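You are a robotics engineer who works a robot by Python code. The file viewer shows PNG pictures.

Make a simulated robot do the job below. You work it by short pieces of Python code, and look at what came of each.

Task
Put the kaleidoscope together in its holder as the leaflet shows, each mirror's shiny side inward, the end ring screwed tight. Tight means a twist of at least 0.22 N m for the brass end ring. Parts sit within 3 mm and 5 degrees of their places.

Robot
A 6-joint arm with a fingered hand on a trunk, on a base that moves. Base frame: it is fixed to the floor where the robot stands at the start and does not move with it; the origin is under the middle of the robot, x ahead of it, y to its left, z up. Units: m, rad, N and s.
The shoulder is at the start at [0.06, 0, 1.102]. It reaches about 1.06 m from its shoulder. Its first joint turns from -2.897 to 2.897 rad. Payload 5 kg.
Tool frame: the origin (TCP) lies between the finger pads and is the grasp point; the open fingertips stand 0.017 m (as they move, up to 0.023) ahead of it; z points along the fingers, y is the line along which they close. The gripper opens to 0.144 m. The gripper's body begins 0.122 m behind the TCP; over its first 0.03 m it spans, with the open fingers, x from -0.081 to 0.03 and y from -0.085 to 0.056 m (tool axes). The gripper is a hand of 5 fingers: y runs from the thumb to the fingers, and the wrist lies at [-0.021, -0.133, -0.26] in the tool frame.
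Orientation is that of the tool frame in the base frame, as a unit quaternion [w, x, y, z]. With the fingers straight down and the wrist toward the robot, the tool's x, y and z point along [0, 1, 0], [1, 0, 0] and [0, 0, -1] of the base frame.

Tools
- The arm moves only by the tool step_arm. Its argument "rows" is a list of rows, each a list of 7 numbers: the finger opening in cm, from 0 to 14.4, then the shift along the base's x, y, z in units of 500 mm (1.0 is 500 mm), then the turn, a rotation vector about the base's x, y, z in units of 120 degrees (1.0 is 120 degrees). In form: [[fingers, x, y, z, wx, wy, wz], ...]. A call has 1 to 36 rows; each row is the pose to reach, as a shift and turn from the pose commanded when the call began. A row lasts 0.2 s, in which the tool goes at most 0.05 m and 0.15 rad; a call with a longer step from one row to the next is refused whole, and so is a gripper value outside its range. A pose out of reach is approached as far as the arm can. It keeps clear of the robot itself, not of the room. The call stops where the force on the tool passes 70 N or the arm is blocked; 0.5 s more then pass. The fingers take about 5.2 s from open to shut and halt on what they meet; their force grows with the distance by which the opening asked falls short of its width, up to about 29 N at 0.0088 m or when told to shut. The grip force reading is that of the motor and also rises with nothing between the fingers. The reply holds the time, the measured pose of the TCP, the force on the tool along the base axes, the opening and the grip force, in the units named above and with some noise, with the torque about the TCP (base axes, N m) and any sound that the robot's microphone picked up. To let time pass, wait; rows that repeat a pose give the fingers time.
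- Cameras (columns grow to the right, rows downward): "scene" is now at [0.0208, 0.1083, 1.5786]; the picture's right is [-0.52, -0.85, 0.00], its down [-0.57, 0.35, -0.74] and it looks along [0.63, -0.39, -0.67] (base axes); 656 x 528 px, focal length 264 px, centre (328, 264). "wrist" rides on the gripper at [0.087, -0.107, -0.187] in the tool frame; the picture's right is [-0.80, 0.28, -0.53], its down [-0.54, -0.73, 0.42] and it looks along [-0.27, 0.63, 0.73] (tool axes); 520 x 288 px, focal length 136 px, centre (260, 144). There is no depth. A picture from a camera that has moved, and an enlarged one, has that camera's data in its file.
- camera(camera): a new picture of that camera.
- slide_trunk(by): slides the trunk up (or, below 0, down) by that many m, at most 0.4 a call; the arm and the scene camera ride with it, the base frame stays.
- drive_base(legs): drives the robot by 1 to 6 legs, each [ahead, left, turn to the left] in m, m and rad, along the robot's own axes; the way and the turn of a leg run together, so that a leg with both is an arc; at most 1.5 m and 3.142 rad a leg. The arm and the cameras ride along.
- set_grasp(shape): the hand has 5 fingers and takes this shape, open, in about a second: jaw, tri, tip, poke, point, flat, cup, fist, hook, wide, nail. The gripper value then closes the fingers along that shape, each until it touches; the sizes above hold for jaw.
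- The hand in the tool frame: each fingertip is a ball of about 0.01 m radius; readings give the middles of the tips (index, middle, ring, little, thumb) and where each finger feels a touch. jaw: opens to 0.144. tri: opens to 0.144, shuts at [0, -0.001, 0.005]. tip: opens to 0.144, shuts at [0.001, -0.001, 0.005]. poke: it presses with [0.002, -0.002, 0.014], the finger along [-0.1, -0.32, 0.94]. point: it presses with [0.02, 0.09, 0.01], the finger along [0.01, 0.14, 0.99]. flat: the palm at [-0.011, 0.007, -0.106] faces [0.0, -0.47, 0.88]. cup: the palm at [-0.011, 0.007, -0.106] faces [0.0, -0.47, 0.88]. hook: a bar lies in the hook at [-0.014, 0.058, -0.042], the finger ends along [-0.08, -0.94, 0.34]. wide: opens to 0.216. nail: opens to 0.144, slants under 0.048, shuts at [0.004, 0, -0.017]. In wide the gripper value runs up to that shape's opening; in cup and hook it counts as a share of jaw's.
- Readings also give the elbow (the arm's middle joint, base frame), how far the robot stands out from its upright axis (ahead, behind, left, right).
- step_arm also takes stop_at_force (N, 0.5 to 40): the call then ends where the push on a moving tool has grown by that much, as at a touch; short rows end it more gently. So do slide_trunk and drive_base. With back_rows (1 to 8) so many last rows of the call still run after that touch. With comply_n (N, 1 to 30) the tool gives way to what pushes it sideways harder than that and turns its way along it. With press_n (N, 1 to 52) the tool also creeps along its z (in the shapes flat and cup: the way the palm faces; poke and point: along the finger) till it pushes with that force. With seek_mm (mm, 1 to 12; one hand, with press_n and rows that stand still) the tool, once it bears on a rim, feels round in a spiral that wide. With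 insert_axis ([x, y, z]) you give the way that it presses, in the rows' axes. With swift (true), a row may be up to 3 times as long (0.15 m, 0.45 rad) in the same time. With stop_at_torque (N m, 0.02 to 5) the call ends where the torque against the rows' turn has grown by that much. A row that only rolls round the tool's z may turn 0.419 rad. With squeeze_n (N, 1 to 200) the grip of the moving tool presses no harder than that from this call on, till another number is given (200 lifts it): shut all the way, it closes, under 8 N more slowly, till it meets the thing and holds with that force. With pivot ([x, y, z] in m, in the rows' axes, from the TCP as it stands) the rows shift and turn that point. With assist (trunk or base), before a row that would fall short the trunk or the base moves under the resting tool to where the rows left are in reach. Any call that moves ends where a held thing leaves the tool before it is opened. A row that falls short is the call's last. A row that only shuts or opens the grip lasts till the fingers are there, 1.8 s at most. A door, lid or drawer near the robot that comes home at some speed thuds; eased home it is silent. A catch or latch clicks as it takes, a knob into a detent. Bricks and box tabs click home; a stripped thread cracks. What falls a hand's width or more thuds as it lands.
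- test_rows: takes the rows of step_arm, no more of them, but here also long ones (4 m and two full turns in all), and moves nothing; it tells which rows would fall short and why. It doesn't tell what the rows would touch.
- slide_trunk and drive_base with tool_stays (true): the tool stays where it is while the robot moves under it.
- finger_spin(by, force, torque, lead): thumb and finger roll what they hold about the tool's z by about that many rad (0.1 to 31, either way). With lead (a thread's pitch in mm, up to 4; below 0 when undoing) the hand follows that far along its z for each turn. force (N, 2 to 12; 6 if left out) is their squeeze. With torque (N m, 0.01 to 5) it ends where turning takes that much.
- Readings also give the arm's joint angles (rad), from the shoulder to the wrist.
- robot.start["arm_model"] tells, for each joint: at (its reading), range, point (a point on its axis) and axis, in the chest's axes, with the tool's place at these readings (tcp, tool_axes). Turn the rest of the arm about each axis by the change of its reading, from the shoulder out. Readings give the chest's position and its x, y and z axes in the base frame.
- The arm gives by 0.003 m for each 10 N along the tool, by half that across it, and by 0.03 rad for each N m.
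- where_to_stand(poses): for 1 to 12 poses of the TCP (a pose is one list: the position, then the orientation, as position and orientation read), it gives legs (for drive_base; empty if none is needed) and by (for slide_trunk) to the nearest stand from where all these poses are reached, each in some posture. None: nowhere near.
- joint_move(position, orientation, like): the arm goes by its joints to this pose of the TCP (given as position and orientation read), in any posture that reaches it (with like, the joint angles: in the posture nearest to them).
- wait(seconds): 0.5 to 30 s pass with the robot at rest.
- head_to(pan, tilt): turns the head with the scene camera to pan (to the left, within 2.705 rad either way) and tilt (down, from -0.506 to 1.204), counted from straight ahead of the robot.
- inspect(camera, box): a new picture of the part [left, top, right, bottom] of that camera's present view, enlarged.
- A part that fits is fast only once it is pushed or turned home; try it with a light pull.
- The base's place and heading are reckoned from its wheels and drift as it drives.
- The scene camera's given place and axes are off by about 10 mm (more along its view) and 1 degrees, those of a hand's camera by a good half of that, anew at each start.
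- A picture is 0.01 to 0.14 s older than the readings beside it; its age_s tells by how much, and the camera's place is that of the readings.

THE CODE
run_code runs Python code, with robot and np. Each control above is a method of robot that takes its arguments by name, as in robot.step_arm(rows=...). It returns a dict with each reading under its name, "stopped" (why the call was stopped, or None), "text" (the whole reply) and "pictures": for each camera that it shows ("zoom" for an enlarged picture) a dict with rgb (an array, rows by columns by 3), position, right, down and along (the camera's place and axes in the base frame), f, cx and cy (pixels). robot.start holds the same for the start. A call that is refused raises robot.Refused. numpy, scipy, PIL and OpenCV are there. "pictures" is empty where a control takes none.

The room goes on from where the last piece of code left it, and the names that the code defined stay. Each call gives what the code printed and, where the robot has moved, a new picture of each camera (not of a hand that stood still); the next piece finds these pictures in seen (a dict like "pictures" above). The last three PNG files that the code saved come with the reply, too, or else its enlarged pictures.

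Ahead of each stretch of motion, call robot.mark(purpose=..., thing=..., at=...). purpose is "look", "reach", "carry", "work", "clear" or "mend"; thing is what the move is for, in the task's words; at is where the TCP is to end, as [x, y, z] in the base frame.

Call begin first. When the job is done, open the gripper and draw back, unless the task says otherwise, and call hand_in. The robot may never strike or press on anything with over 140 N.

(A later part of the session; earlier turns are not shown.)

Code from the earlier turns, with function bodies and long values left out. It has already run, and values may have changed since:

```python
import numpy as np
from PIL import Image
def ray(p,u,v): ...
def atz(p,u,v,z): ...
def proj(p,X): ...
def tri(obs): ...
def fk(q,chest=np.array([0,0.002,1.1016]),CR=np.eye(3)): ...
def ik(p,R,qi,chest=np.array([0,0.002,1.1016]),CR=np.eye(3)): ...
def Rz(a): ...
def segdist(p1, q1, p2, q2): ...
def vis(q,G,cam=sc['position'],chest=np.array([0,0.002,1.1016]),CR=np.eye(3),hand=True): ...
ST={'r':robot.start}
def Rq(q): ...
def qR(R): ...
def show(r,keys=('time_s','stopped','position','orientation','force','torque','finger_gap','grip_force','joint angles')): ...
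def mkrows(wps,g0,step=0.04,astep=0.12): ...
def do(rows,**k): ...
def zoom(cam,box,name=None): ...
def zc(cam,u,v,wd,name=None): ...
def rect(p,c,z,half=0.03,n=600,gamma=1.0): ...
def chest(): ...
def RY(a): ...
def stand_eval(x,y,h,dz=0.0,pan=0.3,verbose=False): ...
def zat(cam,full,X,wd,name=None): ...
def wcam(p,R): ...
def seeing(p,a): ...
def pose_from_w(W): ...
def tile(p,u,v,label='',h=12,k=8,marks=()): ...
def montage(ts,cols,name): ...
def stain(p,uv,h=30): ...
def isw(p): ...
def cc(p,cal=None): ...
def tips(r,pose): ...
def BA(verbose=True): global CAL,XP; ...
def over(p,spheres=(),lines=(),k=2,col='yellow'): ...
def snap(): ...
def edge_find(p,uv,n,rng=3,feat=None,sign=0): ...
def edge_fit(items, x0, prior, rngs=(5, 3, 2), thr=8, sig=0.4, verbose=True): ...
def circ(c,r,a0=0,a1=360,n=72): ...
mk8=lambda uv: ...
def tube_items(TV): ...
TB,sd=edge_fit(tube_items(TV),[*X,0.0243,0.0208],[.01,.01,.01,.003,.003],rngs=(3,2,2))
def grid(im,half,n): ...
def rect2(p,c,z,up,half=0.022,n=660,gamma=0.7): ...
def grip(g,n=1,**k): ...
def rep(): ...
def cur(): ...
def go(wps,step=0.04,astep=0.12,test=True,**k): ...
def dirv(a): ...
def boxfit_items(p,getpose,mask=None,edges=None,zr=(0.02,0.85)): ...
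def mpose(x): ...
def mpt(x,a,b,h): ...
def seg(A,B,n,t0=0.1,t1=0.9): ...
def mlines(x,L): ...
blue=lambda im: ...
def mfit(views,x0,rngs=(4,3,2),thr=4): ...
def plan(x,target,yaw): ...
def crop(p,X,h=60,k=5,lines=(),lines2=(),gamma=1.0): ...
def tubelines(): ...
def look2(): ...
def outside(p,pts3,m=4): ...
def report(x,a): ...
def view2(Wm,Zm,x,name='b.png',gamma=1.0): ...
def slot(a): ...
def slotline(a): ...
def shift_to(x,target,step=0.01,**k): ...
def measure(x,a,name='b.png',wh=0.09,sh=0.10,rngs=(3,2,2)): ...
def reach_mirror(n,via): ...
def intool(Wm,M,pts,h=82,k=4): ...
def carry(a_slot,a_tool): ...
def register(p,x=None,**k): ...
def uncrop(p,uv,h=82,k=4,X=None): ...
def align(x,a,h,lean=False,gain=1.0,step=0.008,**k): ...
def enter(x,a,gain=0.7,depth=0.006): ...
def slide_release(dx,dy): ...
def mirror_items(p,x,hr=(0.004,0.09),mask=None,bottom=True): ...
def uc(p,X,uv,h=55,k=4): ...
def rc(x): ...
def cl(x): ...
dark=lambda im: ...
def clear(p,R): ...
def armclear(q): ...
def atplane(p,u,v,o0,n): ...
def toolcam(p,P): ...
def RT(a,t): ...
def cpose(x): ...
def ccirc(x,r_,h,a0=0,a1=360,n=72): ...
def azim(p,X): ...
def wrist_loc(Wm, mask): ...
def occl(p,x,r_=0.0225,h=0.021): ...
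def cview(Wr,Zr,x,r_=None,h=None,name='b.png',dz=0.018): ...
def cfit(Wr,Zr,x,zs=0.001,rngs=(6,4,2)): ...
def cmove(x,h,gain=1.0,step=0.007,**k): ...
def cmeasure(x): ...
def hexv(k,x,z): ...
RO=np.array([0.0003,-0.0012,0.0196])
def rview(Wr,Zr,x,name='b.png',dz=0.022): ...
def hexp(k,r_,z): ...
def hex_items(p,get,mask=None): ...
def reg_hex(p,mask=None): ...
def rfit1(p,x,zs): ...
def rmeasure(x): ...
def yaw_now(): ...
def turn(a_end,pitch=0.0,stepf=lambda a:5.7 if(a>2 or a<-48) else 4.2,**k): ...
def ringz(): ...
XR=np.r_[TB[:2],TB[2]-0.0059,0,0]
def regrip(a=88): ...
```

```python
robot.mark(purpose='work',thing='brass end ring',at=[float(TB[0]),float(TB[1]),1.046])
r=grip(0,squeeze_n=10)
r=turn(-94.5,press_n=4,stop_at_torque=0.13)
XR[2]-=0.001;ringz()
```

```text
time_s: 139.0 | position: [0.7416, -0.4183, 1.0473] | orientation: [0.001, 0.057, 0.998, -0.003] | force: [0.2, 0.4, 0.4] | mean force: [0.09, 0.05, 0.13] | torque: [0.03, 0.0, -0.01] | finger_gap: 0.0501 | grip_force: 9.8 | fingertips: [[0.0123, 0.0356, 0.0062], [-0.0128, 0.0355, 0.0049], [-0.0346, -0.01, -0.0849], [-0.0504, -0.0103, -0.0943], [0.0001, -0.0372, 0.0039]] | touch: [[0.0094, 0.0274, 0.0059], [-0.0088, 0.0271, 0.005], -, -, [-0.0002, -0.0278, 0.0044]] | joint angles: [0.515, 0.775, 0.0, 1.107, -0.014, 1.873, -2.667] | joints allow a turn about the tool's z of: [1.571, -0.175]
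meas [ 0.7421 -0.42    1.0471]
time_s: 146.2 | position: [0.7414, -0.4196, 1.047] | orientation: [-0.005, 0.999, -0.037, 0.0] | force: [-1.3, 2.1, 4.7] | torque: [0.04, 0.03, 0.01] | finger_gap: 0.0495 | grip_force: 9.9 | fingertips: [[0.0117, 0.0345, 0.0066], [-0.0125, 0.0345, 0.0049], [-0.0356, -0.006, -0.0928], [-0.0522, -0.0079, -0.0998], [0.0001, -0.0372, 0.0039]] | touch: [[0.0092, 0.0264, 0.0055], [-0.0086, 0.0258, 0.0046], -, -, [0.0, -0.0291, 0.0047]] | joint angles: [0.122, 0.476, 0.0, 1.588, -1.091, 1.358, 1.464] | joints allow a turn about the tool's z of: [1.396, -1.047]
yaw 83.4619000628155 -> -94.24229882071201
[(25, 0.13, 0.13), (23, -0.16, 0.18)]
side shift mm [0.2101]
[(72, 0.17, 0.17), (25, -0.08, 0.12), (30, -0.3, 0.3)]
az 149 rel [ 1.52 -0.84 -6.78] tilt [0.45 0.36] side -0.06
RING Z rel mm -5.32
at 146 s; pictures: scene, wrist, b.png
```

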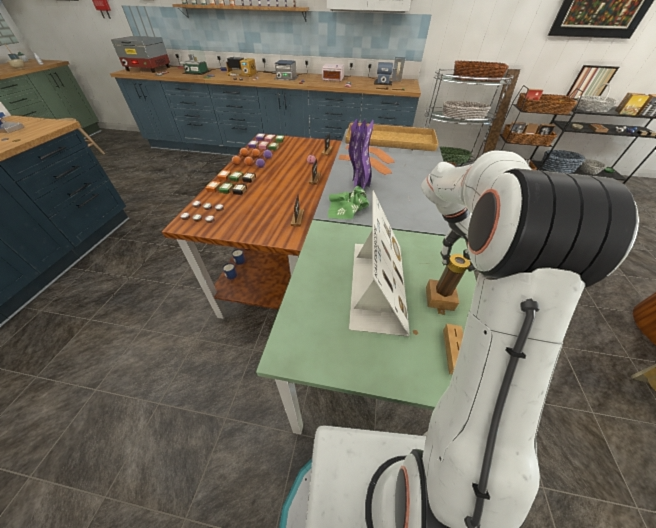

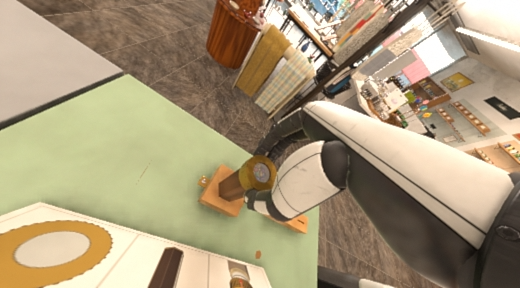

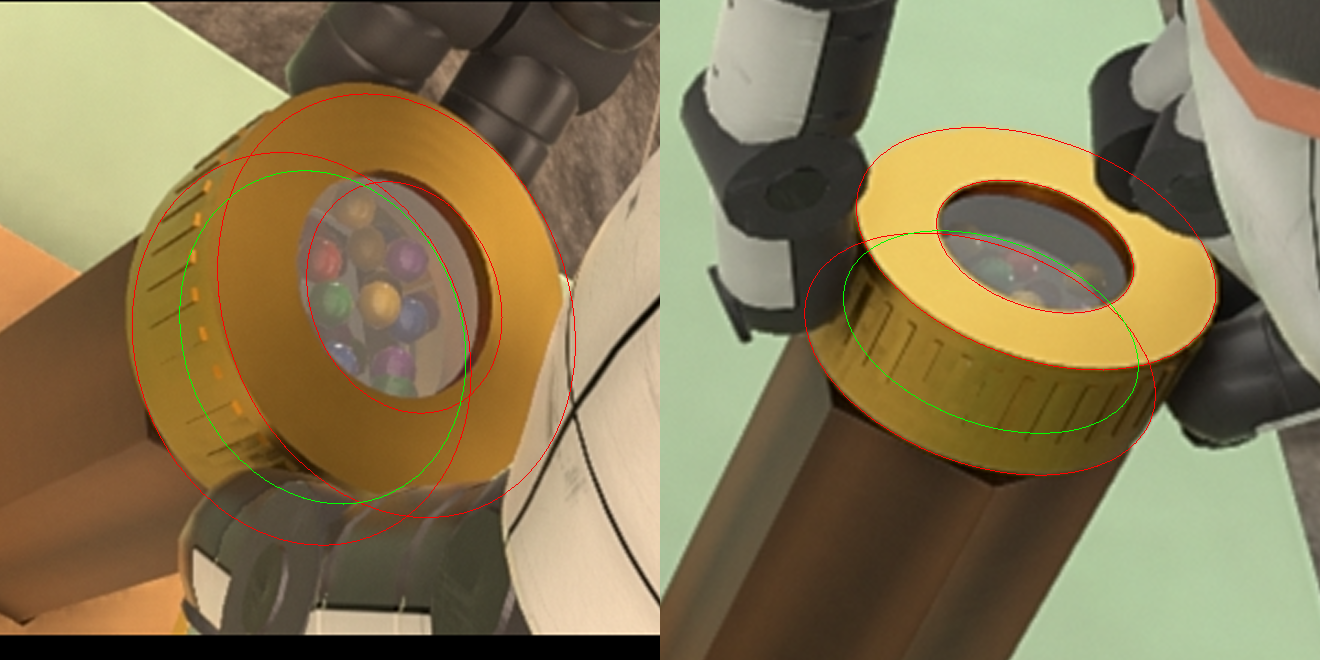

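```python
XR[2]=TB[2]-0.0065
r=regrip(84);ringz();print('z',XR[2])
import shutil;shutil.copy('b.png','a.png')
robot.mark(purpose='work',thing='brass end ring',at=[float(TB[0]),float(TB[1]),1.045])
r=grip(0,squeeze_n=10)
r=turn(-94.5,press_n=4,stop_at_torque=0.13)
zkeep=XR[2];XR[2]-=0.001;ringz()
```

```text
time_s: 153.4 | position: [0.7423, -0.4183, 1.0467] | force: [-0.6, -0.1, 0.2] | torque: [-0.01, 0.01, -0.01] | finger_gap: 0.0657 | grip_force: 0.0 | fingertips: [[0.012, 0.0429, 0.0066], [-0.0122, 0.0426, 0.0044], [-0.0344, -0.0104, -0.0808], [-0.0511, -0.0109, -0.0901], [0.0004, -0.0412, 0.0038]] | joint angles: [0.52, 0.78, 0.0, 1.103, -0.012, 1.885, -2.688] | joints allow a turn about the tool's z of: [1.571, -0.175]
err mm [ 0.3 -0.8 -2.1] deg [ 0.33 -0.36 -0.07] pic [-0.3 -2.1 -3.2]
[(25, 0.08, 0.08), (19, -0.13, 0.13)]
side shift mm [0.032]
[(72, 0.15, 0.16), (40, -0.07, 0.08), (30, -0.2, 0.2)]
az 149 rel [-0.11 -0.09 -6.48] tilt [-0.5   0.09] side 0.13
RING Z rel mm -6.52
z 1.0285524841432037
time_s: 154.9 | position: [0.7421, -0.4182, 1.0466] | orientation: [0.001, 0.054, 0.999, 0.003] | force: [0.2, 0.1, 0.7] | mean force: [0.18, 0.23, -0.26] | torque: [0.06, -0.01, -0.02] | finger_gap: 0.0498 | grip_force: 10.3 | fingertips: [[0.0118, 0.034, 0.0053], [-0.0121, 0.0353, 0.0056], [-0.0349, -0.0107, -0.0852], [-0.0516, -0.0107, -0.0937], [0.0, -0.0374, 0.0039]] | touch: [[0.009, 0.0285, 0.0061], [-0.0093, 0.0276, 0.0047], -, -, [0.0002, -0.0278, 0.0035]] | joint angles: [0.52, 0.78, 0.0, 1.101, -0.012, 1.887, -2.684] | joints allow a turn about the tool's z of: [1.571, -0.175]
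meas [ 0.7414 -0.4195  1.0454]
time_s: 162.3 | position: [0.742, -0.4185, 1.0446] | orientation: [0.002, 0.999, -0.038, 0.002] | force: [-0.6, 2.4, 5.0] | torque: [0.0, -0.02, -0.01] | finger_gap: 0.0492 | grip_force: 10.5 | fingertips: [[0.0118, 0.0338, 0.006], [-0.0119, 0.0339, 0.0044], [-0.0361, -0.0063, -0.0936], [-0.0521, -0.0082, -0.0998], [0.0, -0.0374, 0.0039]] | touch: [[0.009, 0.0268, 0.006], [-0.0083, 0.0263, 0.0053], -, -, [0.0002, -0.0287, 0.0045]] | joint angles: [0.117, 0.478, 0.0, 1.592, -1.107, 1.363, 1.482] | joints allow a turn about the tool's z of: [1.396, -1.047]
yaw 83.81217597970226 -> -94.35719494302111
[(25, 0.11, 0.11), (22, -0.14, 0.15)]
side shift mm [0.3683]
[(72, 0.18, 0.18), (25, -0.07, 0.12), (30, -0.21, 0.21)]
az 149 rel [ 1.   -0.54 -7.49] tilt [0.66 0.09] side -0.05
RING Z rel mm -6.53
at 162 s; pictures: scene, wrist, a.png, b.png
```

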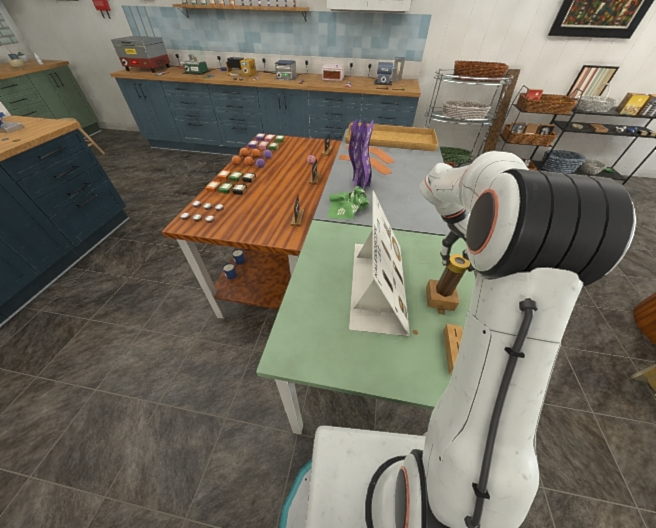

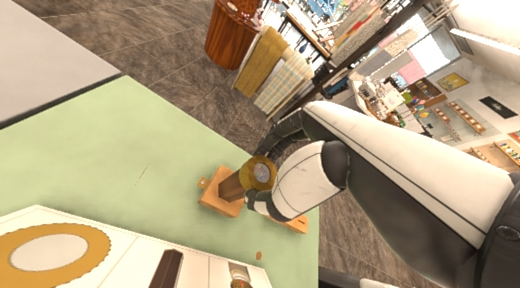

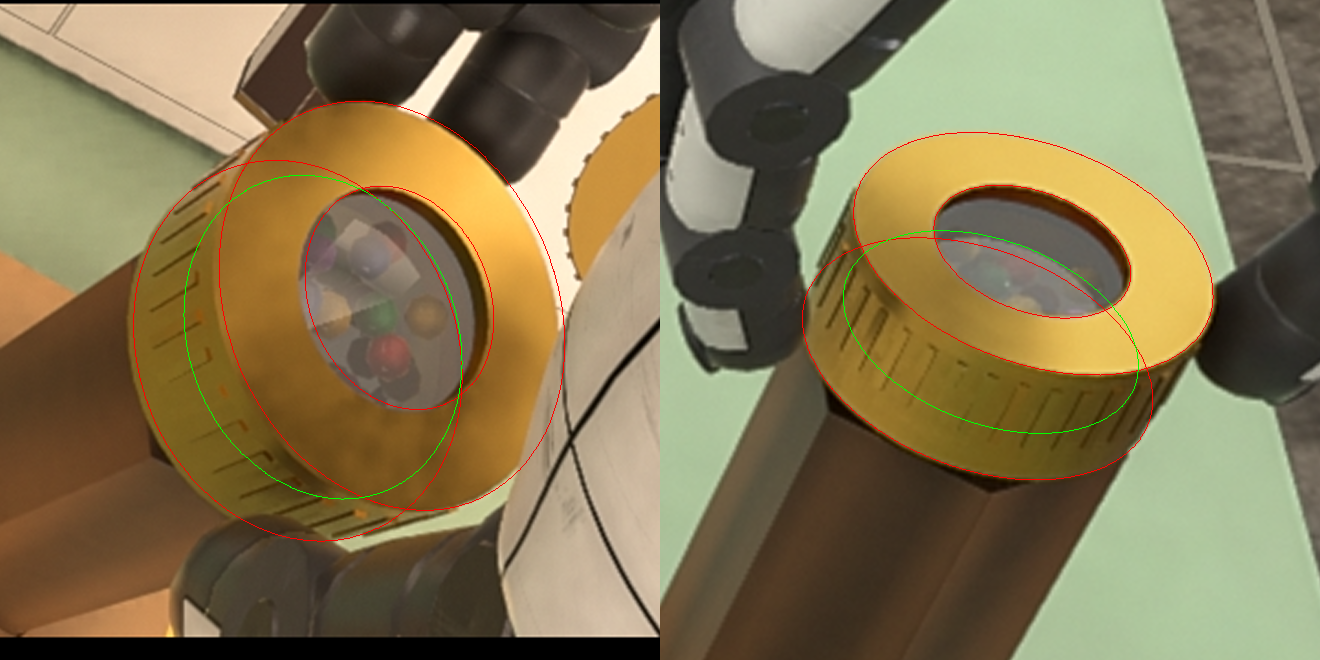

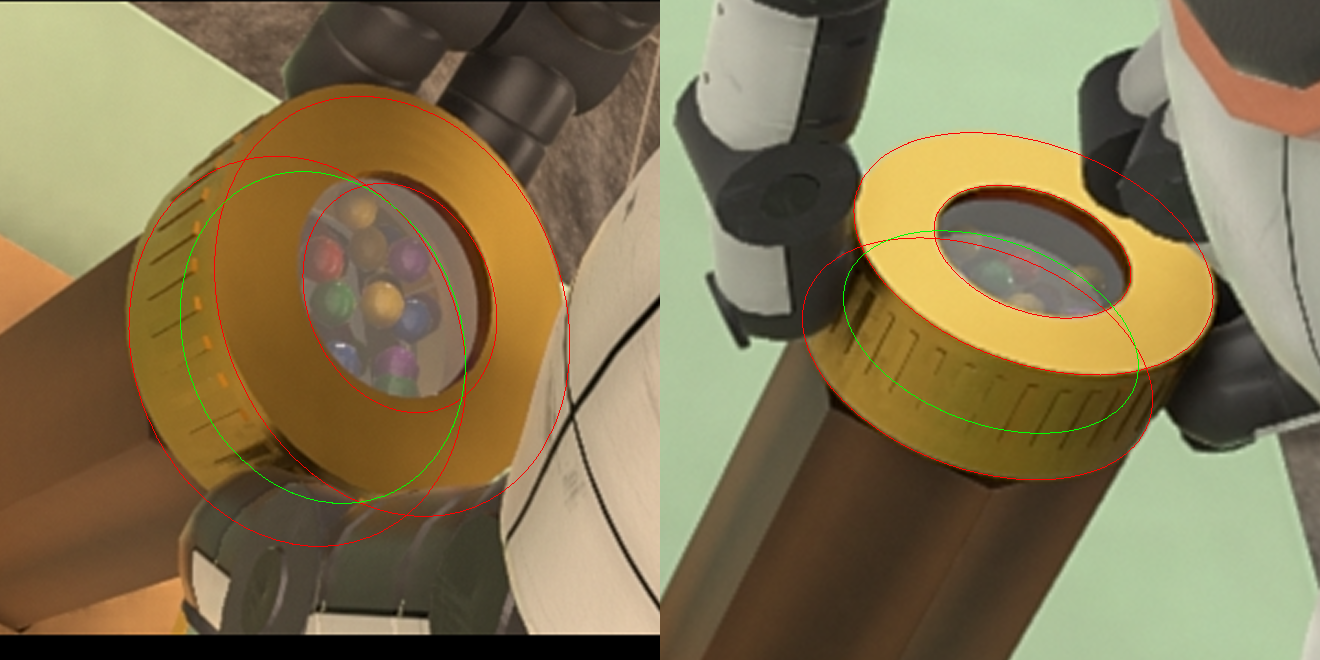

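```python
def stroke():
    global zkeep
    XR[2]=zkeep-0.00075
    regrip(yaw_now()+178.5);ringz();shutil.copy('b.png','a.png');zkeep=XR[2]
    robot.mark(purpose='work',thing='brass end ring',at=[float(TB[0]),float(TB[1]),float(zkeep+0.018)])
    grip(0,squeeze_n=10)
    r=turn(-94.5,press_n=3.5,stop_at_torque=0.13);ringz();return r
for i in range(2):
    r=stroke()
    if r['stopped'] or 'sound' in r['text'] or abs(r['torque'][2])>0.08: break
```

```text
time_s: 169.1 | position: [0.7405, -0.4209, 1.047] | force: [0.1, -0.5, -0.1] | torque: [0.0, 0.02, -0.01] | finger_gap: 0.0675 | grip_force: 0.0 | fingertips: [[0.0122, 0.0442, 0.0057], [-0.0117, 0.0441, 0.0046], [-0.0363, -0.0094, -0.0784], [-0.0518, -0.0112, -0.0875], [0.0006, -0.0439, 0.0043]] | joint angles: [0.52, 0.777, 0.0, 1.105, -0.014, 1.883, -2.693] | joints allow a turn about the tool's z of: [1.571, -0.175]
err mm [-1.5 -3.4 -1. ] deg [ 0.09 -0.58  0.13] pic [-0.2 -2.2 -1.2]
[(25, 0.11, 0.11), (18, -0.18, 0.18)]
side shift mm [-0.0401]
[(72, 0.15, 0.15), (40, -0.06, 0.09), (30, -0.11, 0.12)]
az 149 rel [-0.07 -0.06 -7.26] tilt [-0.38  0.09] side 0.08
RING Z rel mm -7.28
time_s: 170.6 | position: [0.7404, -0.4205, 1.0466] | orientation: [0.003, 0.051, 0.999, 0.0] | force: [-0.2, 1.3, -0.1] | mean force: [0.09, 0.37, 0.13] | torque: [0.02, 0.02, 0.02] | finger_gap: 0.0496 | grip_force: 10.4 | fingertips: [[0.0119, 0.035, 0.0061], [-0.0119, 0.035, 0.0048], [-0.0349, -0.0088, -0.0849], [-0.0503, -0.0093, -0.0932], [0.0001, -0.0363, 0.0032]] | touch: [[0.0097, 0.0284, 0.0063], [-0.0089, 0.0282, 0.0052], -, -, [0.0005, -0.0278, 0.0029]] | joint angles: [0.52, 0.778, 0.0, 1.103, -0.014, 1.885, -2.69] | joints allow a turn about the tool's z of: [1.571, -0.175]
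meas [ 0.7417 -0.4194  1.0465]
time_s: 178.0 | position: [0.7407, -0.4214, 1.0462] | orientation: [0.001, 0.999, -0.039, -0.002] | force: [0.9, 3.5, 3.3] | torque: [0.18, -0.02, 0.02] | finger_gap: 0.0495 | grip_force: 9.8 | fingertips: [[0.0122, 0.0342, 0.0062], [-0.0122, 0.0345, 0.0053], [-0.036, -0.0055, -0.0927], [-0.0529, -0.0068, -0.0999], [-0.001, -0.0373, 0.0037]] | touch: [[0.009, 0.027, 0.0064], [-0.0084, 0.0271, 0.0049], -, -, [0.0005, -0.0287, 0.0044]] | joint angles: [0.12, 0.483, 0.0, 1.581, -1.105, 1.374, 1.464] | joints allow a turn about the tool's z of: [1.396, -1.047]
yaw 84.15510714520165 -> -94.47103179144443
[(25, 0.09, 0.34), (22, -0.06, 0.21)]
side shift mm [1.6682]
[(72, 0.16, 0.16), (25, -0.15, 0.2), (30, -0.17, 0.17)]
az 149 rel [ 0.14 -0.5  -7.27] tilt [ 1.32 -0.  ] side 0.35
RING Z rel mm -6.95
time_s: 184.8 | position: [0.7419, -0.4179, 1.0452] | force: [0.3, 0.3, 0.7] | torque: [0.02, 0.02, -0.01] | finger_gap: 0.0684 | grip_force: 0.1 | fingertips: [[0.013, 0.0441, 0.0054], [-0.012, 0.0442, 0.0046], [-0.0356, -0.0099, -0.079], [-0.0523, -0.0119, -0.0882], [0.0007, -0.0438, 0.0044]] | joint angles: [0.517, 0.777, 0.0, 1.108, -0.01, 1.874, -2.679] | joints allow a turn about the tool's z of: [1.571, -0.175]
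err mm [-0.1 -0.4 -2. ] deg [-0.13 -0.34 -0.34] pic [-0.6 -1.7 -2.3]
[(25, 0.06, 0.06), (18, -0.08, 0.1)]
side shift mm [-0.2353]
[(72, 0.12, 0.15), (40, -0.06, 0.08), (30, -0.07, 0.08)]
az 149 rel [-0.2  -0.02 -8.03] tilt [-0.47  0.1 ] side 0.12
RING Z rel mm -8.17
time_s: 186.5 | position: [0.7417, -0.4178, 1.045] | orientation: [0.0, 0.055, 0.998, -0.001] | force: [0.1, -0.1, -0.1] | mean force: [-0.13, 0.24, 0.15] | torque: [-0.01, 0.01, 0.02] | finger_gap: 0.0514 | grip_force: 10.0 | fingertips: [[0.0122, 0.0346, 0.0063], [-0.011, 0.0348, 0.0055], [-0.0354, -0.0105, -0.0862], [-0.0514, -0.0103, -0.0938], [0.0005, -0.0364, 0.0039]] | touch: [[0.0095, 0.0276, 0.0057], [-0.0094, 0.0267, 0.0045], -, -, [0.0016, -0.0282, 0.0044]] | joint angles: [0.517, 0.778, 0.0, 1.107, -0.012, 1.876, -2.676] | joints allow a turn about the tool's z of: [1.571, -0.175]
meas [ 0.7411 -0.419   1.0446]
time_s: 193.8 | position: [0.7409, -0.4192, 1.0445] | orientation: [0.001, 0.999, -0.039, 0.003] | force: [-1.2, 1.9, 3.3] | torque: [0.07, -0.02, 0.05] | finger_gap: 0.0507 | grip_force: 9.4 | fingertips: [[0.012, 0.0343, 0.0059], [-0.0122, 0.0335, 0.0048], [-0.0366, -0.0074, -0.0922], [-0.0536, -0.0071, -0.1009], [-0.0005, -0.0383, 0.0045]] | touch: [[0.0092, 0.0266, 0.0046], [-0.0098, 0.0255, 0.0049], -, -, [0.0007, -0.0289, 0.0046]] | joint angles: [0.119, 0.48, 0.0, 1.59, -1.103, 1.36, 1.48] | joints allow a turn about the tool's z of: [1.396, -1.047]
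yaw 83.69120933423113 -> -94.47158093103137
[(25, 0.16, 0.16), (22, -0.17, 0.17)]
side shift mm [0.4877]
[(72, 0.15, 0.15), (24, -0.14, 0.16), (30, -0.12, 0.13)]
az 149 rel [ 0.32 -0.17 -8.16] tilt [0.66 0.28] side -0.02
RING Z rel mm -7.85
at 194 s; pictures: scene, wrist, a.png, b.png
```

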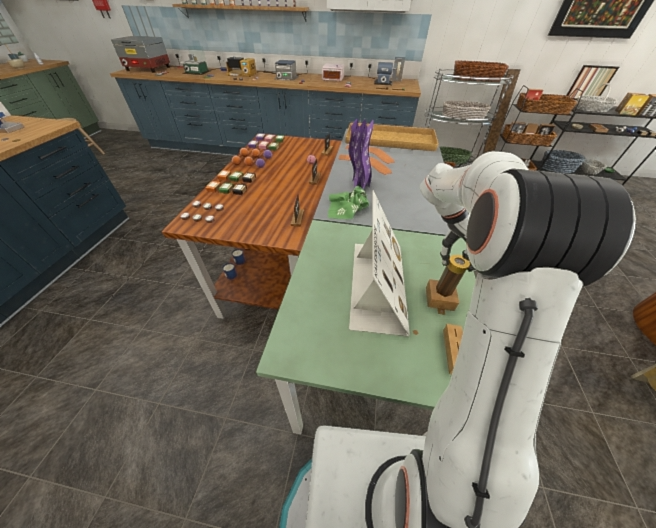

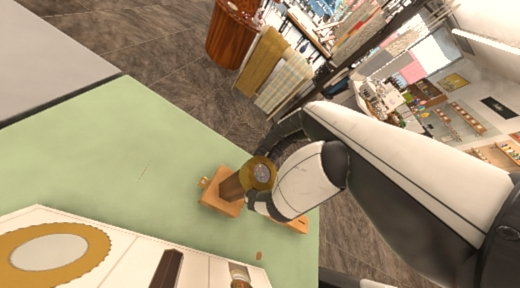

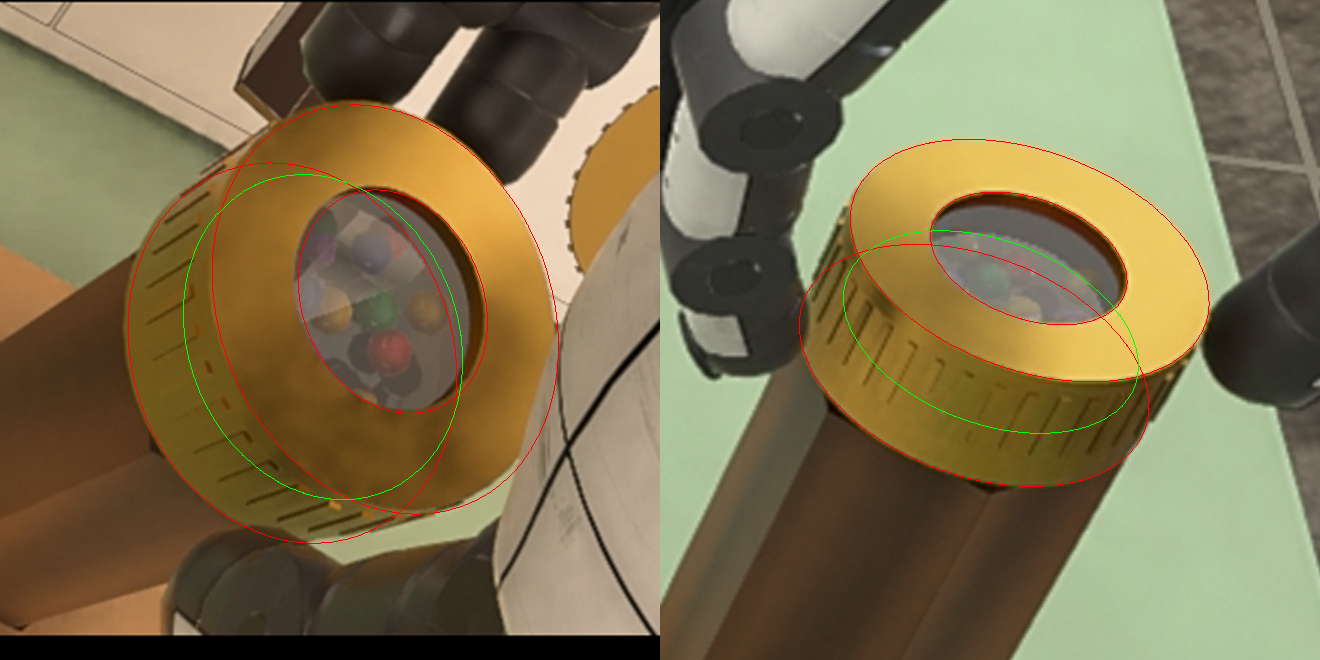

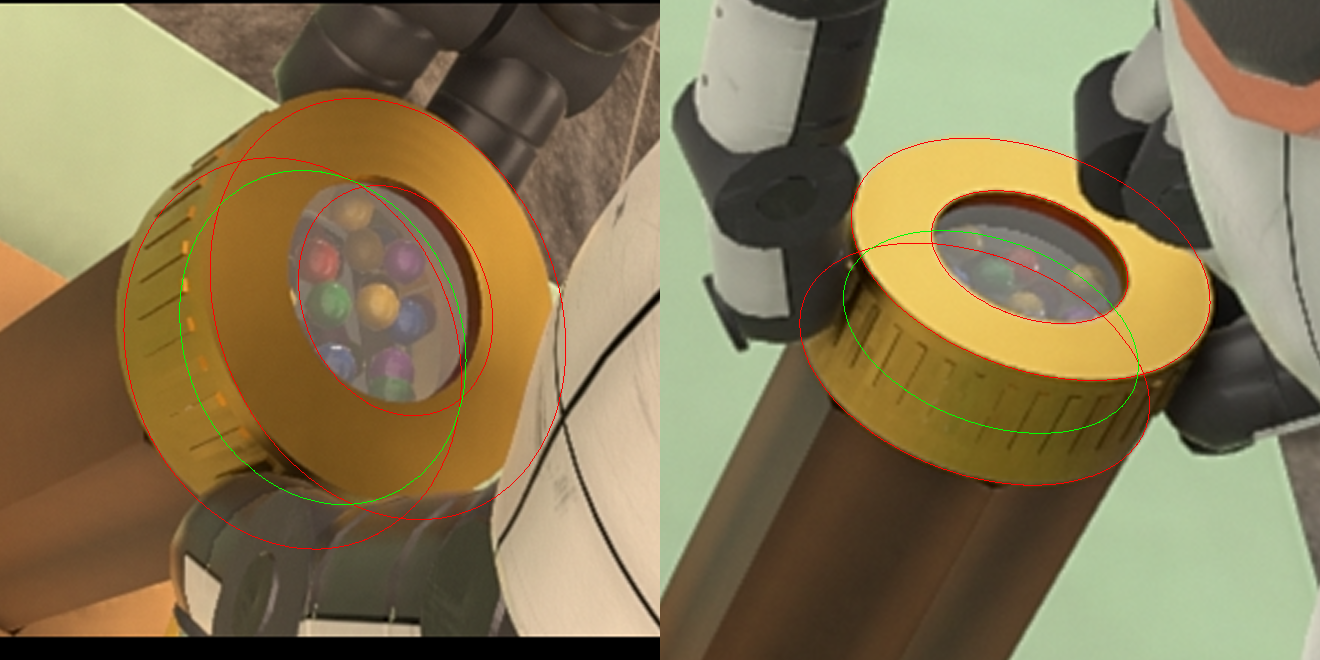

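```python
for i in range(2):
    r=stroke()
    if r['stopped'] or 'sound' in r['text'] or abs(r['torque'][2])>0.08: break
```

```text
time_s: 200.5 | position: [0.7411, -0.4191, 1.0444] | force: [-0.4, 0.0, -0.1] | torque: [0.01, -0.02, -0.01] | finger_gap: 0.0686 | grip_force: 0.1 | fingertips: [[0.0122, 0.044, 0.0059], [-0.0119, 0.0455, 0.0061], [-0.034, -0.0103, -0.0792], [-0.052, -0.0109, -0.0871], [0.0003, -0.0449, 0.0039]] | joint angles: [0.517, 0.775, 0.0, 1.114, -0.009, 1.864, -2.684] | joints allow a turn about the tool's z of: [1.571, -0.175]
err mm [-0.9 -1.6 -2. ] deg [-0.38 -0.67  0.01] pic [-0.7 -2.8 -3.4]
[(25, 0.07, 0.07), (17, -0.12, 0.17)]
side shift mm [0.0912]
[(72, 0.14, 0.14), (40, -0.08, 0.09), (30, -0.1, 0.1)]
az 149 rel [ 0.07 -0.18 -8.91] tilt [-0.44  0.14] side 0.12
RING Z rel mm -8.78
time_s: 202.0 | position: [0.7414, -0.419, 1.0433] | orientation: [0.004, 0.054, 0.999, -0.002] | force: [1.4, 1.9, -0.2] | mean force: [0.13, 0.62, -0.04] | torque: [0.03, 0.01, 0.03] | finger_gap: 0.0511 | grip_force: 10.3 | fingertips: [[0.0113, 0.0357, 0.0056], [-0.0113, 0.0344, 0.0051], [-0.035, -0.01, -0.0844], [-0.0511, -0.0096, -0.0934], [-0.0001, -0.0367, 0.0043]] | touch: [[0.0104, 0.0279, 0.0059], [-0.0102, 0.0268, 0.0052], -, -, [0.0006, -0.0278, 0.0044]] | joint angles: [0.517, 0.777, 0.0, 1.112, -0.009, 1.866, -2.683] | joints allow a turn about the tool's z of: [1.571, -0.175]
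meas [ 0.7413 -0.4198  1.0425]
time_s: 209.5 | position: [0.7415, -0.4203, 1.0435] | orientation: [-0.001, 0.999, -0.037, -0.002] | force: [0.8, 3.3, 3.9] | torque: [0.11, -0.07, 0.04] | finger_gap: 0.051 | grip_force: 9.9 | fingertips: [[0.013, 0.0342, 0.0063], [-0.0128, 0.0335, 0.0052], [-0.0364, -0.007, -0.0927], [-0.0526, -0.0086, -0.1003], [-0.0011, -0.0378, 0.0035]] | touch: [[0.0109, 0.0267, 0.0054], [-0.0112, 0.0257, 0.0054], -, -, [0.0014, -0.0289, 0.0035]] | joint angles: [0.122, 0.487, 0.0, 1.585, -1.101, 1.363, 1.468] | joints allow a turn about the tool's z of: [1.396, -1.047]
yaw 83.8110473827846 -> -94.24240876894278
[(25, 0.16, 0.16), (22, -0.19, 0.19)]
side shift mm [0.8179]
[(72, 0.16, 0.16), (25, -0.14, 0.23), (30, -0.14, 0.14)]
az 149 rel [ 1.05 -0.73 -8.77] tilt [1.08 0.67] side 0.09
RING Z rel mm -7.69
time_s: 216.3 | position: [0.7413, -0.4199, 1.0422] | force: [-0.1, -0.7, 0.1] | torque: [-0.01, -0.02, -0.02] | finger_gap: 0.0677 | grip_force: 0.0 | fingertips: [[0.0118, 0.0441, 0.006], [-0.0118, 0.0459, 0.0056], [-0.0357, -0.0098, -0.0788], [-0.0523, -0.0125, -0.0882], [0.0001, -0.0439, 0.0045]] | joint angles: [0.517, 0.778, 0.0, 1.11, -0.01, 1.869, -2.684] | joints allow a turn about the tool's z of: [1.571, -0.175]
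err mm [-0.7 -2.4 -3.5] deg [-0.25 -0.45 -0.1 ] pic [ 0.9 -1.4 -3.7]
[(25, 0.06, 0.06), (20, -0.09, 0.1)]
side shift mm [0.02]
[(72, 0.18, 0.18), (40, -0.08, 0.08), (30, -0.12, 0.12)]
az 149 rel [-0.21  0.04 -9.52] tilt [-0.3   0.11] side 0.07
RING Z rel mm -9.69
time_s: 217.8 | position: [0.7413, -0.4194, 1.042] | orientation: [0.003, 0.048, 0.999, -0.001] | force: [0.9, 0.6, 0.7] | mean force: [0.26, 0.27, -0.1] | torque: [0.02, -0.01, -0.01] | finger_gap: 0.0488 | grip_force: 9.8 | fingertips: [[0.0126, 0.0353, 0.0064], [-0.0115, 0.0356, 0.0055], [-0.0352, -0.0096, -0.0858], [-0.0511, -0.0096, -0.094], [0.0004, -0.0376, 0.0036]] | touch: [[0.0113, 0.0267, 0.0061], [-0.0107, 0.0268, 0.0065], -, -, [0.002, -0.029, 0.0034]] | joint angles: [0.515, 0.784, 0.0, 1.101, -0.017, 1.88, -2.691] | joints allow a turn about the tool's z of: [1.571, -0.175]
meas [ 0.7417 -0.4181  1.0415]
time_s: 220.2 | position: [0.7407, -0.4211, 1.0416] | orientation: [-0.002, 0.44, 0.898, -0.002] | force: [1.6, -0.4, 1.3] | torque: [-0.05, 0.05, 0.04] | finger_gap: 0.0492 | grip_force: 9.9 | fingertips: [[0.0129, 0.0354, 0.0061], [-0.0128, 0.0325, 0.0049], [-0.0361, -0.0069, -0.093], [-0.0519, -0.0078, -0.1002], [-0.0004, -0.0369, 0.0052]] | touch: [[0.0118, 0.0274, 0.006], [-0.01, 0.0277, 0.0042], -, -, [0.0019, -0.0301, 0.0035]] | joint angles: [0.546, 0.483, 0.0, 1.588, 0.443, 1.124, -1.916] | joints allow a turn about the tool's z of: [0.698, -1.047] | stopped in row 10: the torque grew by the amount asked; the commanded pose is now the measured one
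yaw 84.49803225642526 -> 37.79263090805
[(25, 0.16, 0.16), (25, -0.23, 0.23)]
side shift mm [-0.006]
[(71, 0.12, 0.14), (40, -0.05, 0.09), (30, -0.12, 0.12)]
az 149 rel [-0.37  0.38 -9.68] tilt [ 0.06 -0.2 ] side -0.14
RING Z rel mm -10.12
at 220 s; pictures: scene, wrist, a.png, b.png
```

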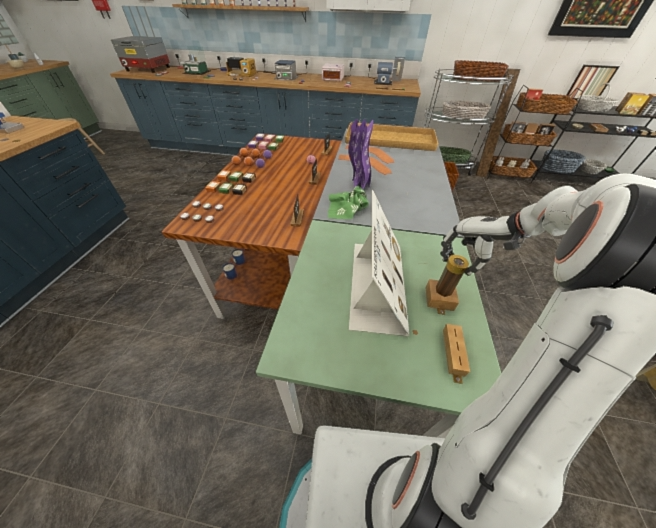

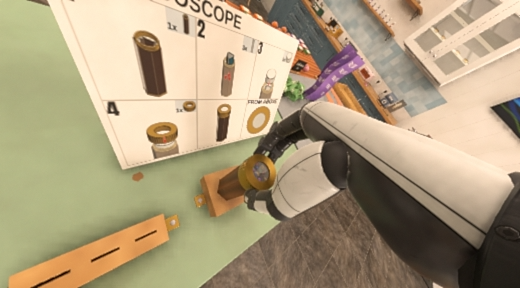

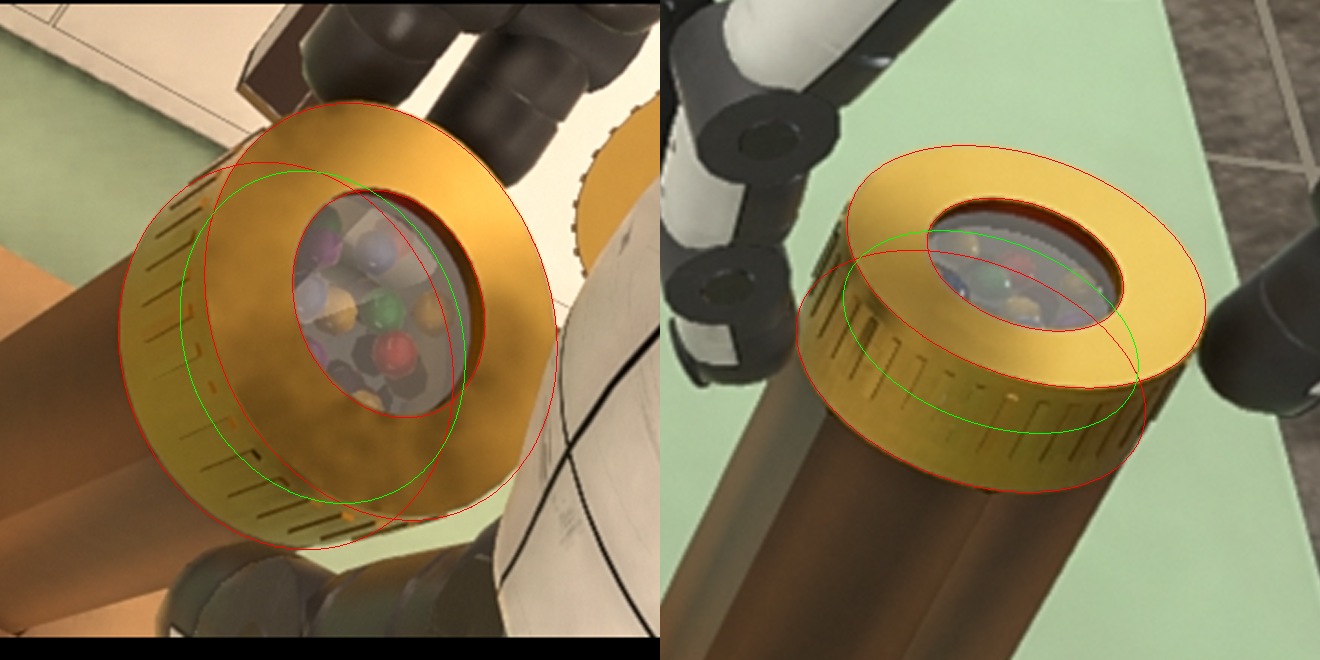

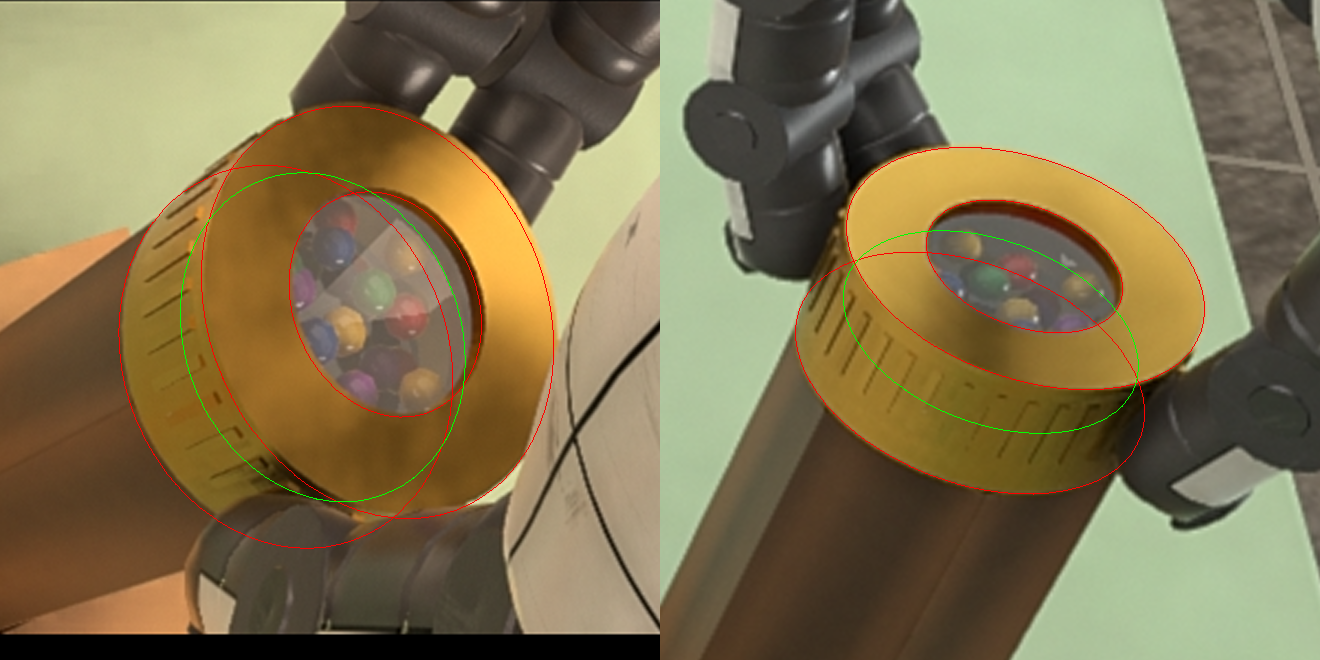

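```python
Zb=zat('scene',ST['S'],TB[:3]+[0,0,-0.02],109);Wb=zat('wrist',ST['W'],TB[:3],100)
robot.mark(purpose='work',thing='brass end ring',at=[float(v) for v in rep()[0]])
r=grip(0,squeeze_n=22)
t0=r['torque'][2];print(t0)
r=turn(yaw_now()-27,stepf=lambda a:0.8,stop_at_torque=float(np.clip(0.31-(t0+0.04)/2,0.24,0.30)))
ringz()
Za=zat('scene',ST['S'],TB[:3]+[0,0,-0.02],109)
Image.fromarray(np.hstack([crop(p,TB[:3],h=82,k=4) for p in (Zb,Za)])).save('a.png')
```

```text
time_s: 220.9 | position: [0.7406, -0.4209, 1.0416] | orientation: [-0.002, 0.44, 0.898, -0.001] | force: [1.4, -2.9, 1.3] | mean force: [1.06, -1.54, 1.15] | torque: [0.02, 0.01, 0.08] | finger_gap: 0.0476 | grip_force: 22.1 | fingertips: [[0.0129, 0.0354, 0.0061], [-0.0128, 0.0325, 0.0049], [-0.0357, -0.0057, -0.0919], [-0.0519, -0.0078, -0.1002], [-0.0002, -0.0358, 0.004]] | touch: [[0.0118, 0.0277, 0.006], [-0.0096, 0.0254, 0.0049], -, -, [0.0023, -0.0277, 0.0041]] | joint angles: [0.546, 0.483, 0.0, 1.588, 0.445, 1.126, -1.92] | joints allow a turn about the tool's z of: [0.698, -1.047]
meas [ 0.7436 -0.4209  1.0421]
0.08
time_s: 224.9 | position: [0.7409, -0.4215, 1.0415] | orientation: [-0.002, 0.483, 0.876, -0.002] | force: [0.1, -3.7, -0.5] | torque: [0.03, -0.03, 0.27] | finger_gap: 0.0471 | grip_force: 22.3 | fingertips: [[0.0131, 0.0339, 0.0059], [-0.0128, 0.0325, 0.0049], [-0.0359, -0.0052, -0.0935], [-0.0519, -0.0078, -0.1002], [-0.0002, -0.0358, 0.004]] | touch: [[0.0115, 0.0278, 0.0058], [-0.0085, 0.0257, 0.0047], -, -, [0.0024, -0.0288, 0.0037]] | joint angles: [0.541, 0.454, 0.0, 1.635, 0.48, 1.037, -1.822] | joints allow a turn about the tool's z of: [0.698, -1.047] | stopped in row 9: the torque grew by the amount asked; the commanded pose is now the measured one
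yaw 37.79262629459547 -> 32.25820868168539
[(24, 0.2, 0.2), (25, -0.25, 0.25)]
side shift mm [-0.1329]
[(72, 0.09, 0.13), (40, -0.06, 0.08), (30, -0.14, 0.14)]
az 149 rel [  0.36   0.07 -10.09] tilt [ 0.12 -0.25] side -0.25
RING Z rel mm -9.86
at 225 s; pictures: scene, wrist, b.png, a.png
```

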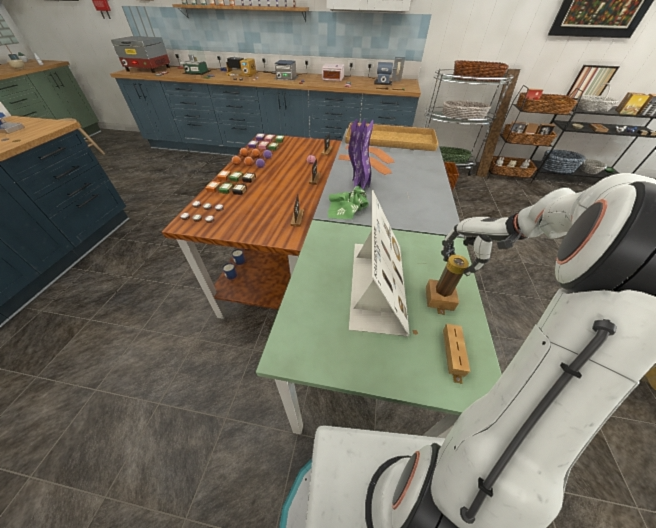

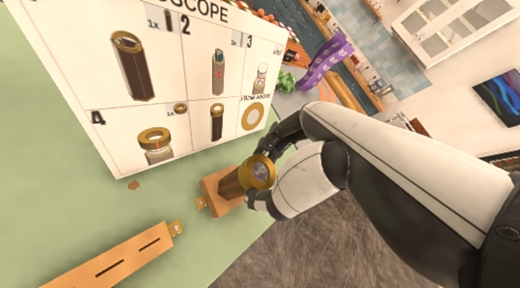

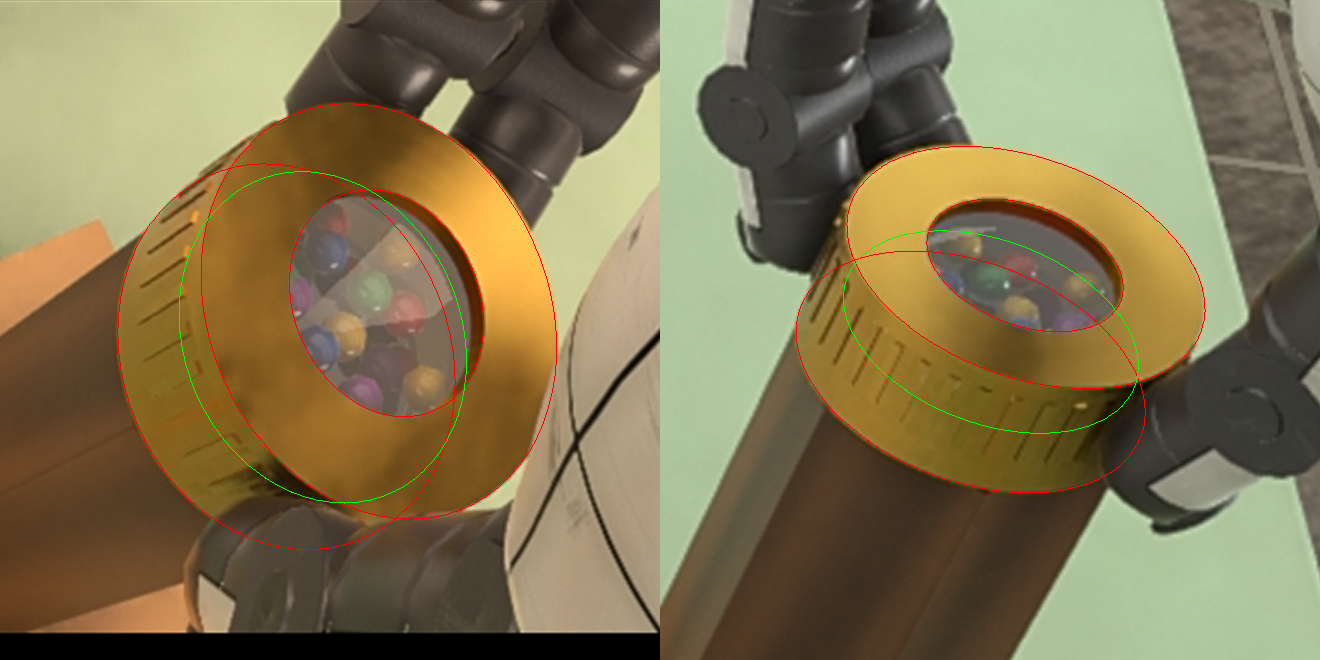

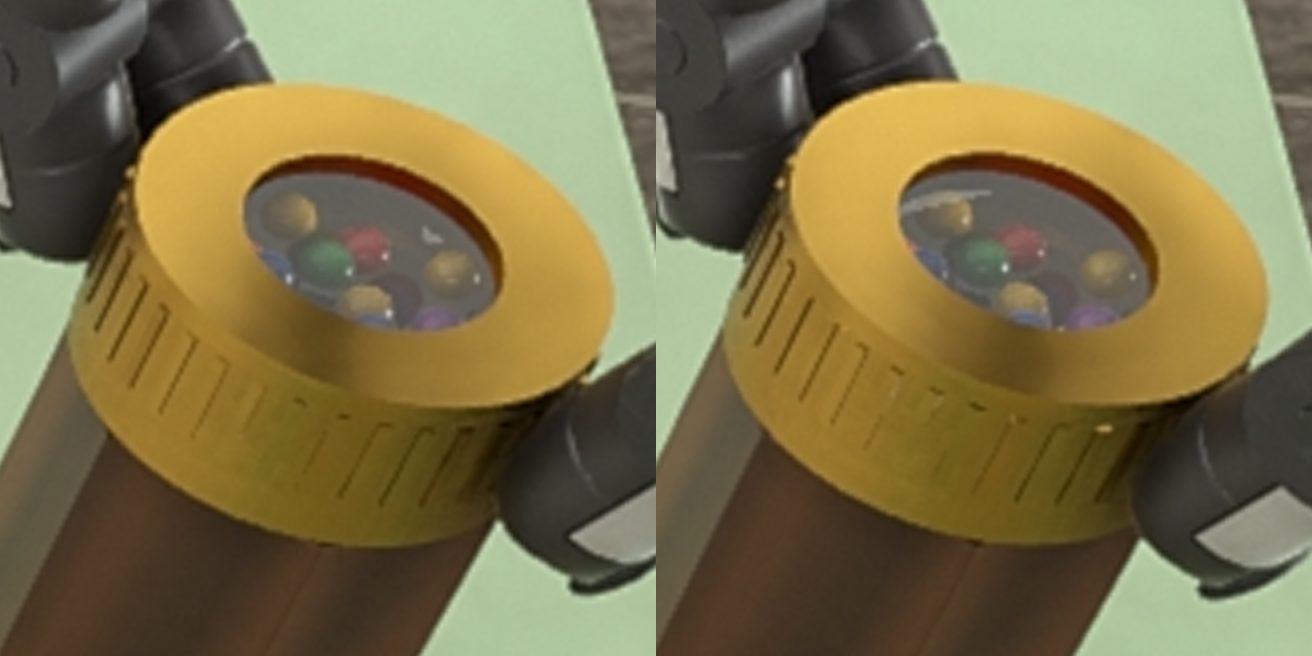

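```python
ts=[]
for i in range(3):
    r=robot.wait(seconds=0.5);ST['r']=r;ts.append(r['torque'][2])
print(ts,np.mean(ts));print(r['text'])
```

```text
[0.3, 0.29, 0.31] 0.3
time_s: 226.4
position: [0.7409, -0.4215, 1.0415]
orientation: [-0.002, 0.484, 0.875, -0.003]
force: [0.3, -3.2, 0.1]
mean force: [-0.06, -2.49, -0.07]
torque: [-0.02, -0.04, 0.31]
finger_gap: 0.0471
grip_force: 22.2
shape: tri
fingertips: [[0.0131, 0.0339, 0.0059], [-0.0128, 0.0325, 0.0049], [-0.0359, -0.0052, -0.0935], [-0.0519, -0.0078, -0.1002], [-0.0002, -0.0358, 0.004]]
touch: [[0.0116, 0.028, 0.0062], [-0.0096, 0.0256, 0.005], -, -, [0.0012, -0.029, 0.0038]]
joint angles: [0.541, 0.454, 0.0, 1.635, 0.48, 1.037, -1.82]
elbow: [0.3168, -0.3152, 1.4707]
trunk travel left (down, up): [-0.581, 0.009]
robot x, y, heading: [0.0934, -0.2192, 0.003]
stands out: [0.733, 0.319, 0.319, 0.354]
chest position: [0.0959, -0.2196, 1.1717]
chest axes: [[1.0, 0.0023, -0.0011], [-0.0023, 1.0, 0.0006], [0.0011, -0.0006, 1.0]]
head pan, tilt: [0.099, 0.799]
at 226 s; pictures: scene, wrist
```

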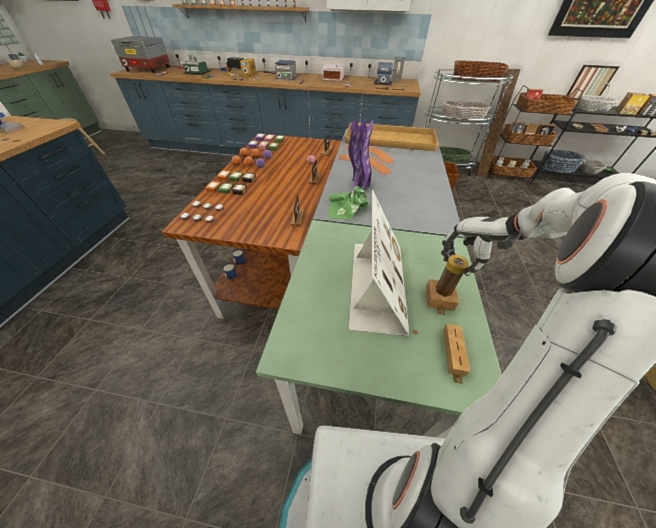

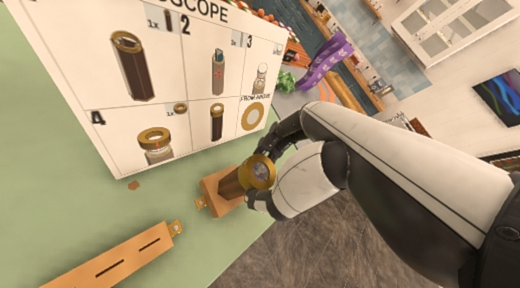

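```python
p,R=rep();ST['cmd']=None
E=np.array([0.71,-0.43,1.19])
robot.mark(purpose='clear',thing='kaleidoscope',at=E.tolist())
r=go([(p,R,7.4),(p+[0,0,0.04],R,8.5,0.014),(E,R,10.5,0.03)],squeeze_n=200)
ringz()
_=zat('scene',ST['S'],(0.72,-0.41,0.96),100,'a.png')
Image.fromarray(over(zoom('scene',[250,180,520,400]),[(XP[k],0.004) for k in('lb','lt','hs','rs')],k=1)).save('c.png')
```

```text
time_s: 229.7 | position: [0.7119, -0.4299, 1.1907] | force: [-0.4, 0.3, 0.4] | torque: [-0.02, -0.04, 0.0] | finger_gap: 0.1072 | grip_force: 0.1 | fingertips: [[0.0124, 0.0619, 0.0069], [-0.0129, 0.0625, 0.0055], [-0.0351, -0.0098, -0.0778], [-0.0505, -0.0115, -0.0877], [0.0003, -0.0644, 0.0052]] | joint angles: [0.583, 0.276, 0.0, 1.51, 0.26, 1.346, -1.723] | joints allow a turn about the tool's z of: [3.142, -1.047]
err mm [1.9 0.1 0.7] deg [ 0.1  -0.06 -0.51] pic [ 2.   0.8 -0. ]
[(25, 0.2, 0.2), (25, -0.25, 0.25)]
side shift mm [0.0427]
[(72, 0.2, 0.2), (40, -0.12, 0.13), (30, -0.21, 0.21)]
az 149 rel [ 0.19 -0.12 -9.83] tilt [-0.17  0.04] side 0.0
RING Z rel mm -9.64
at 230 s; pictures: scene, wrist, b.png, a.png, c.png
```

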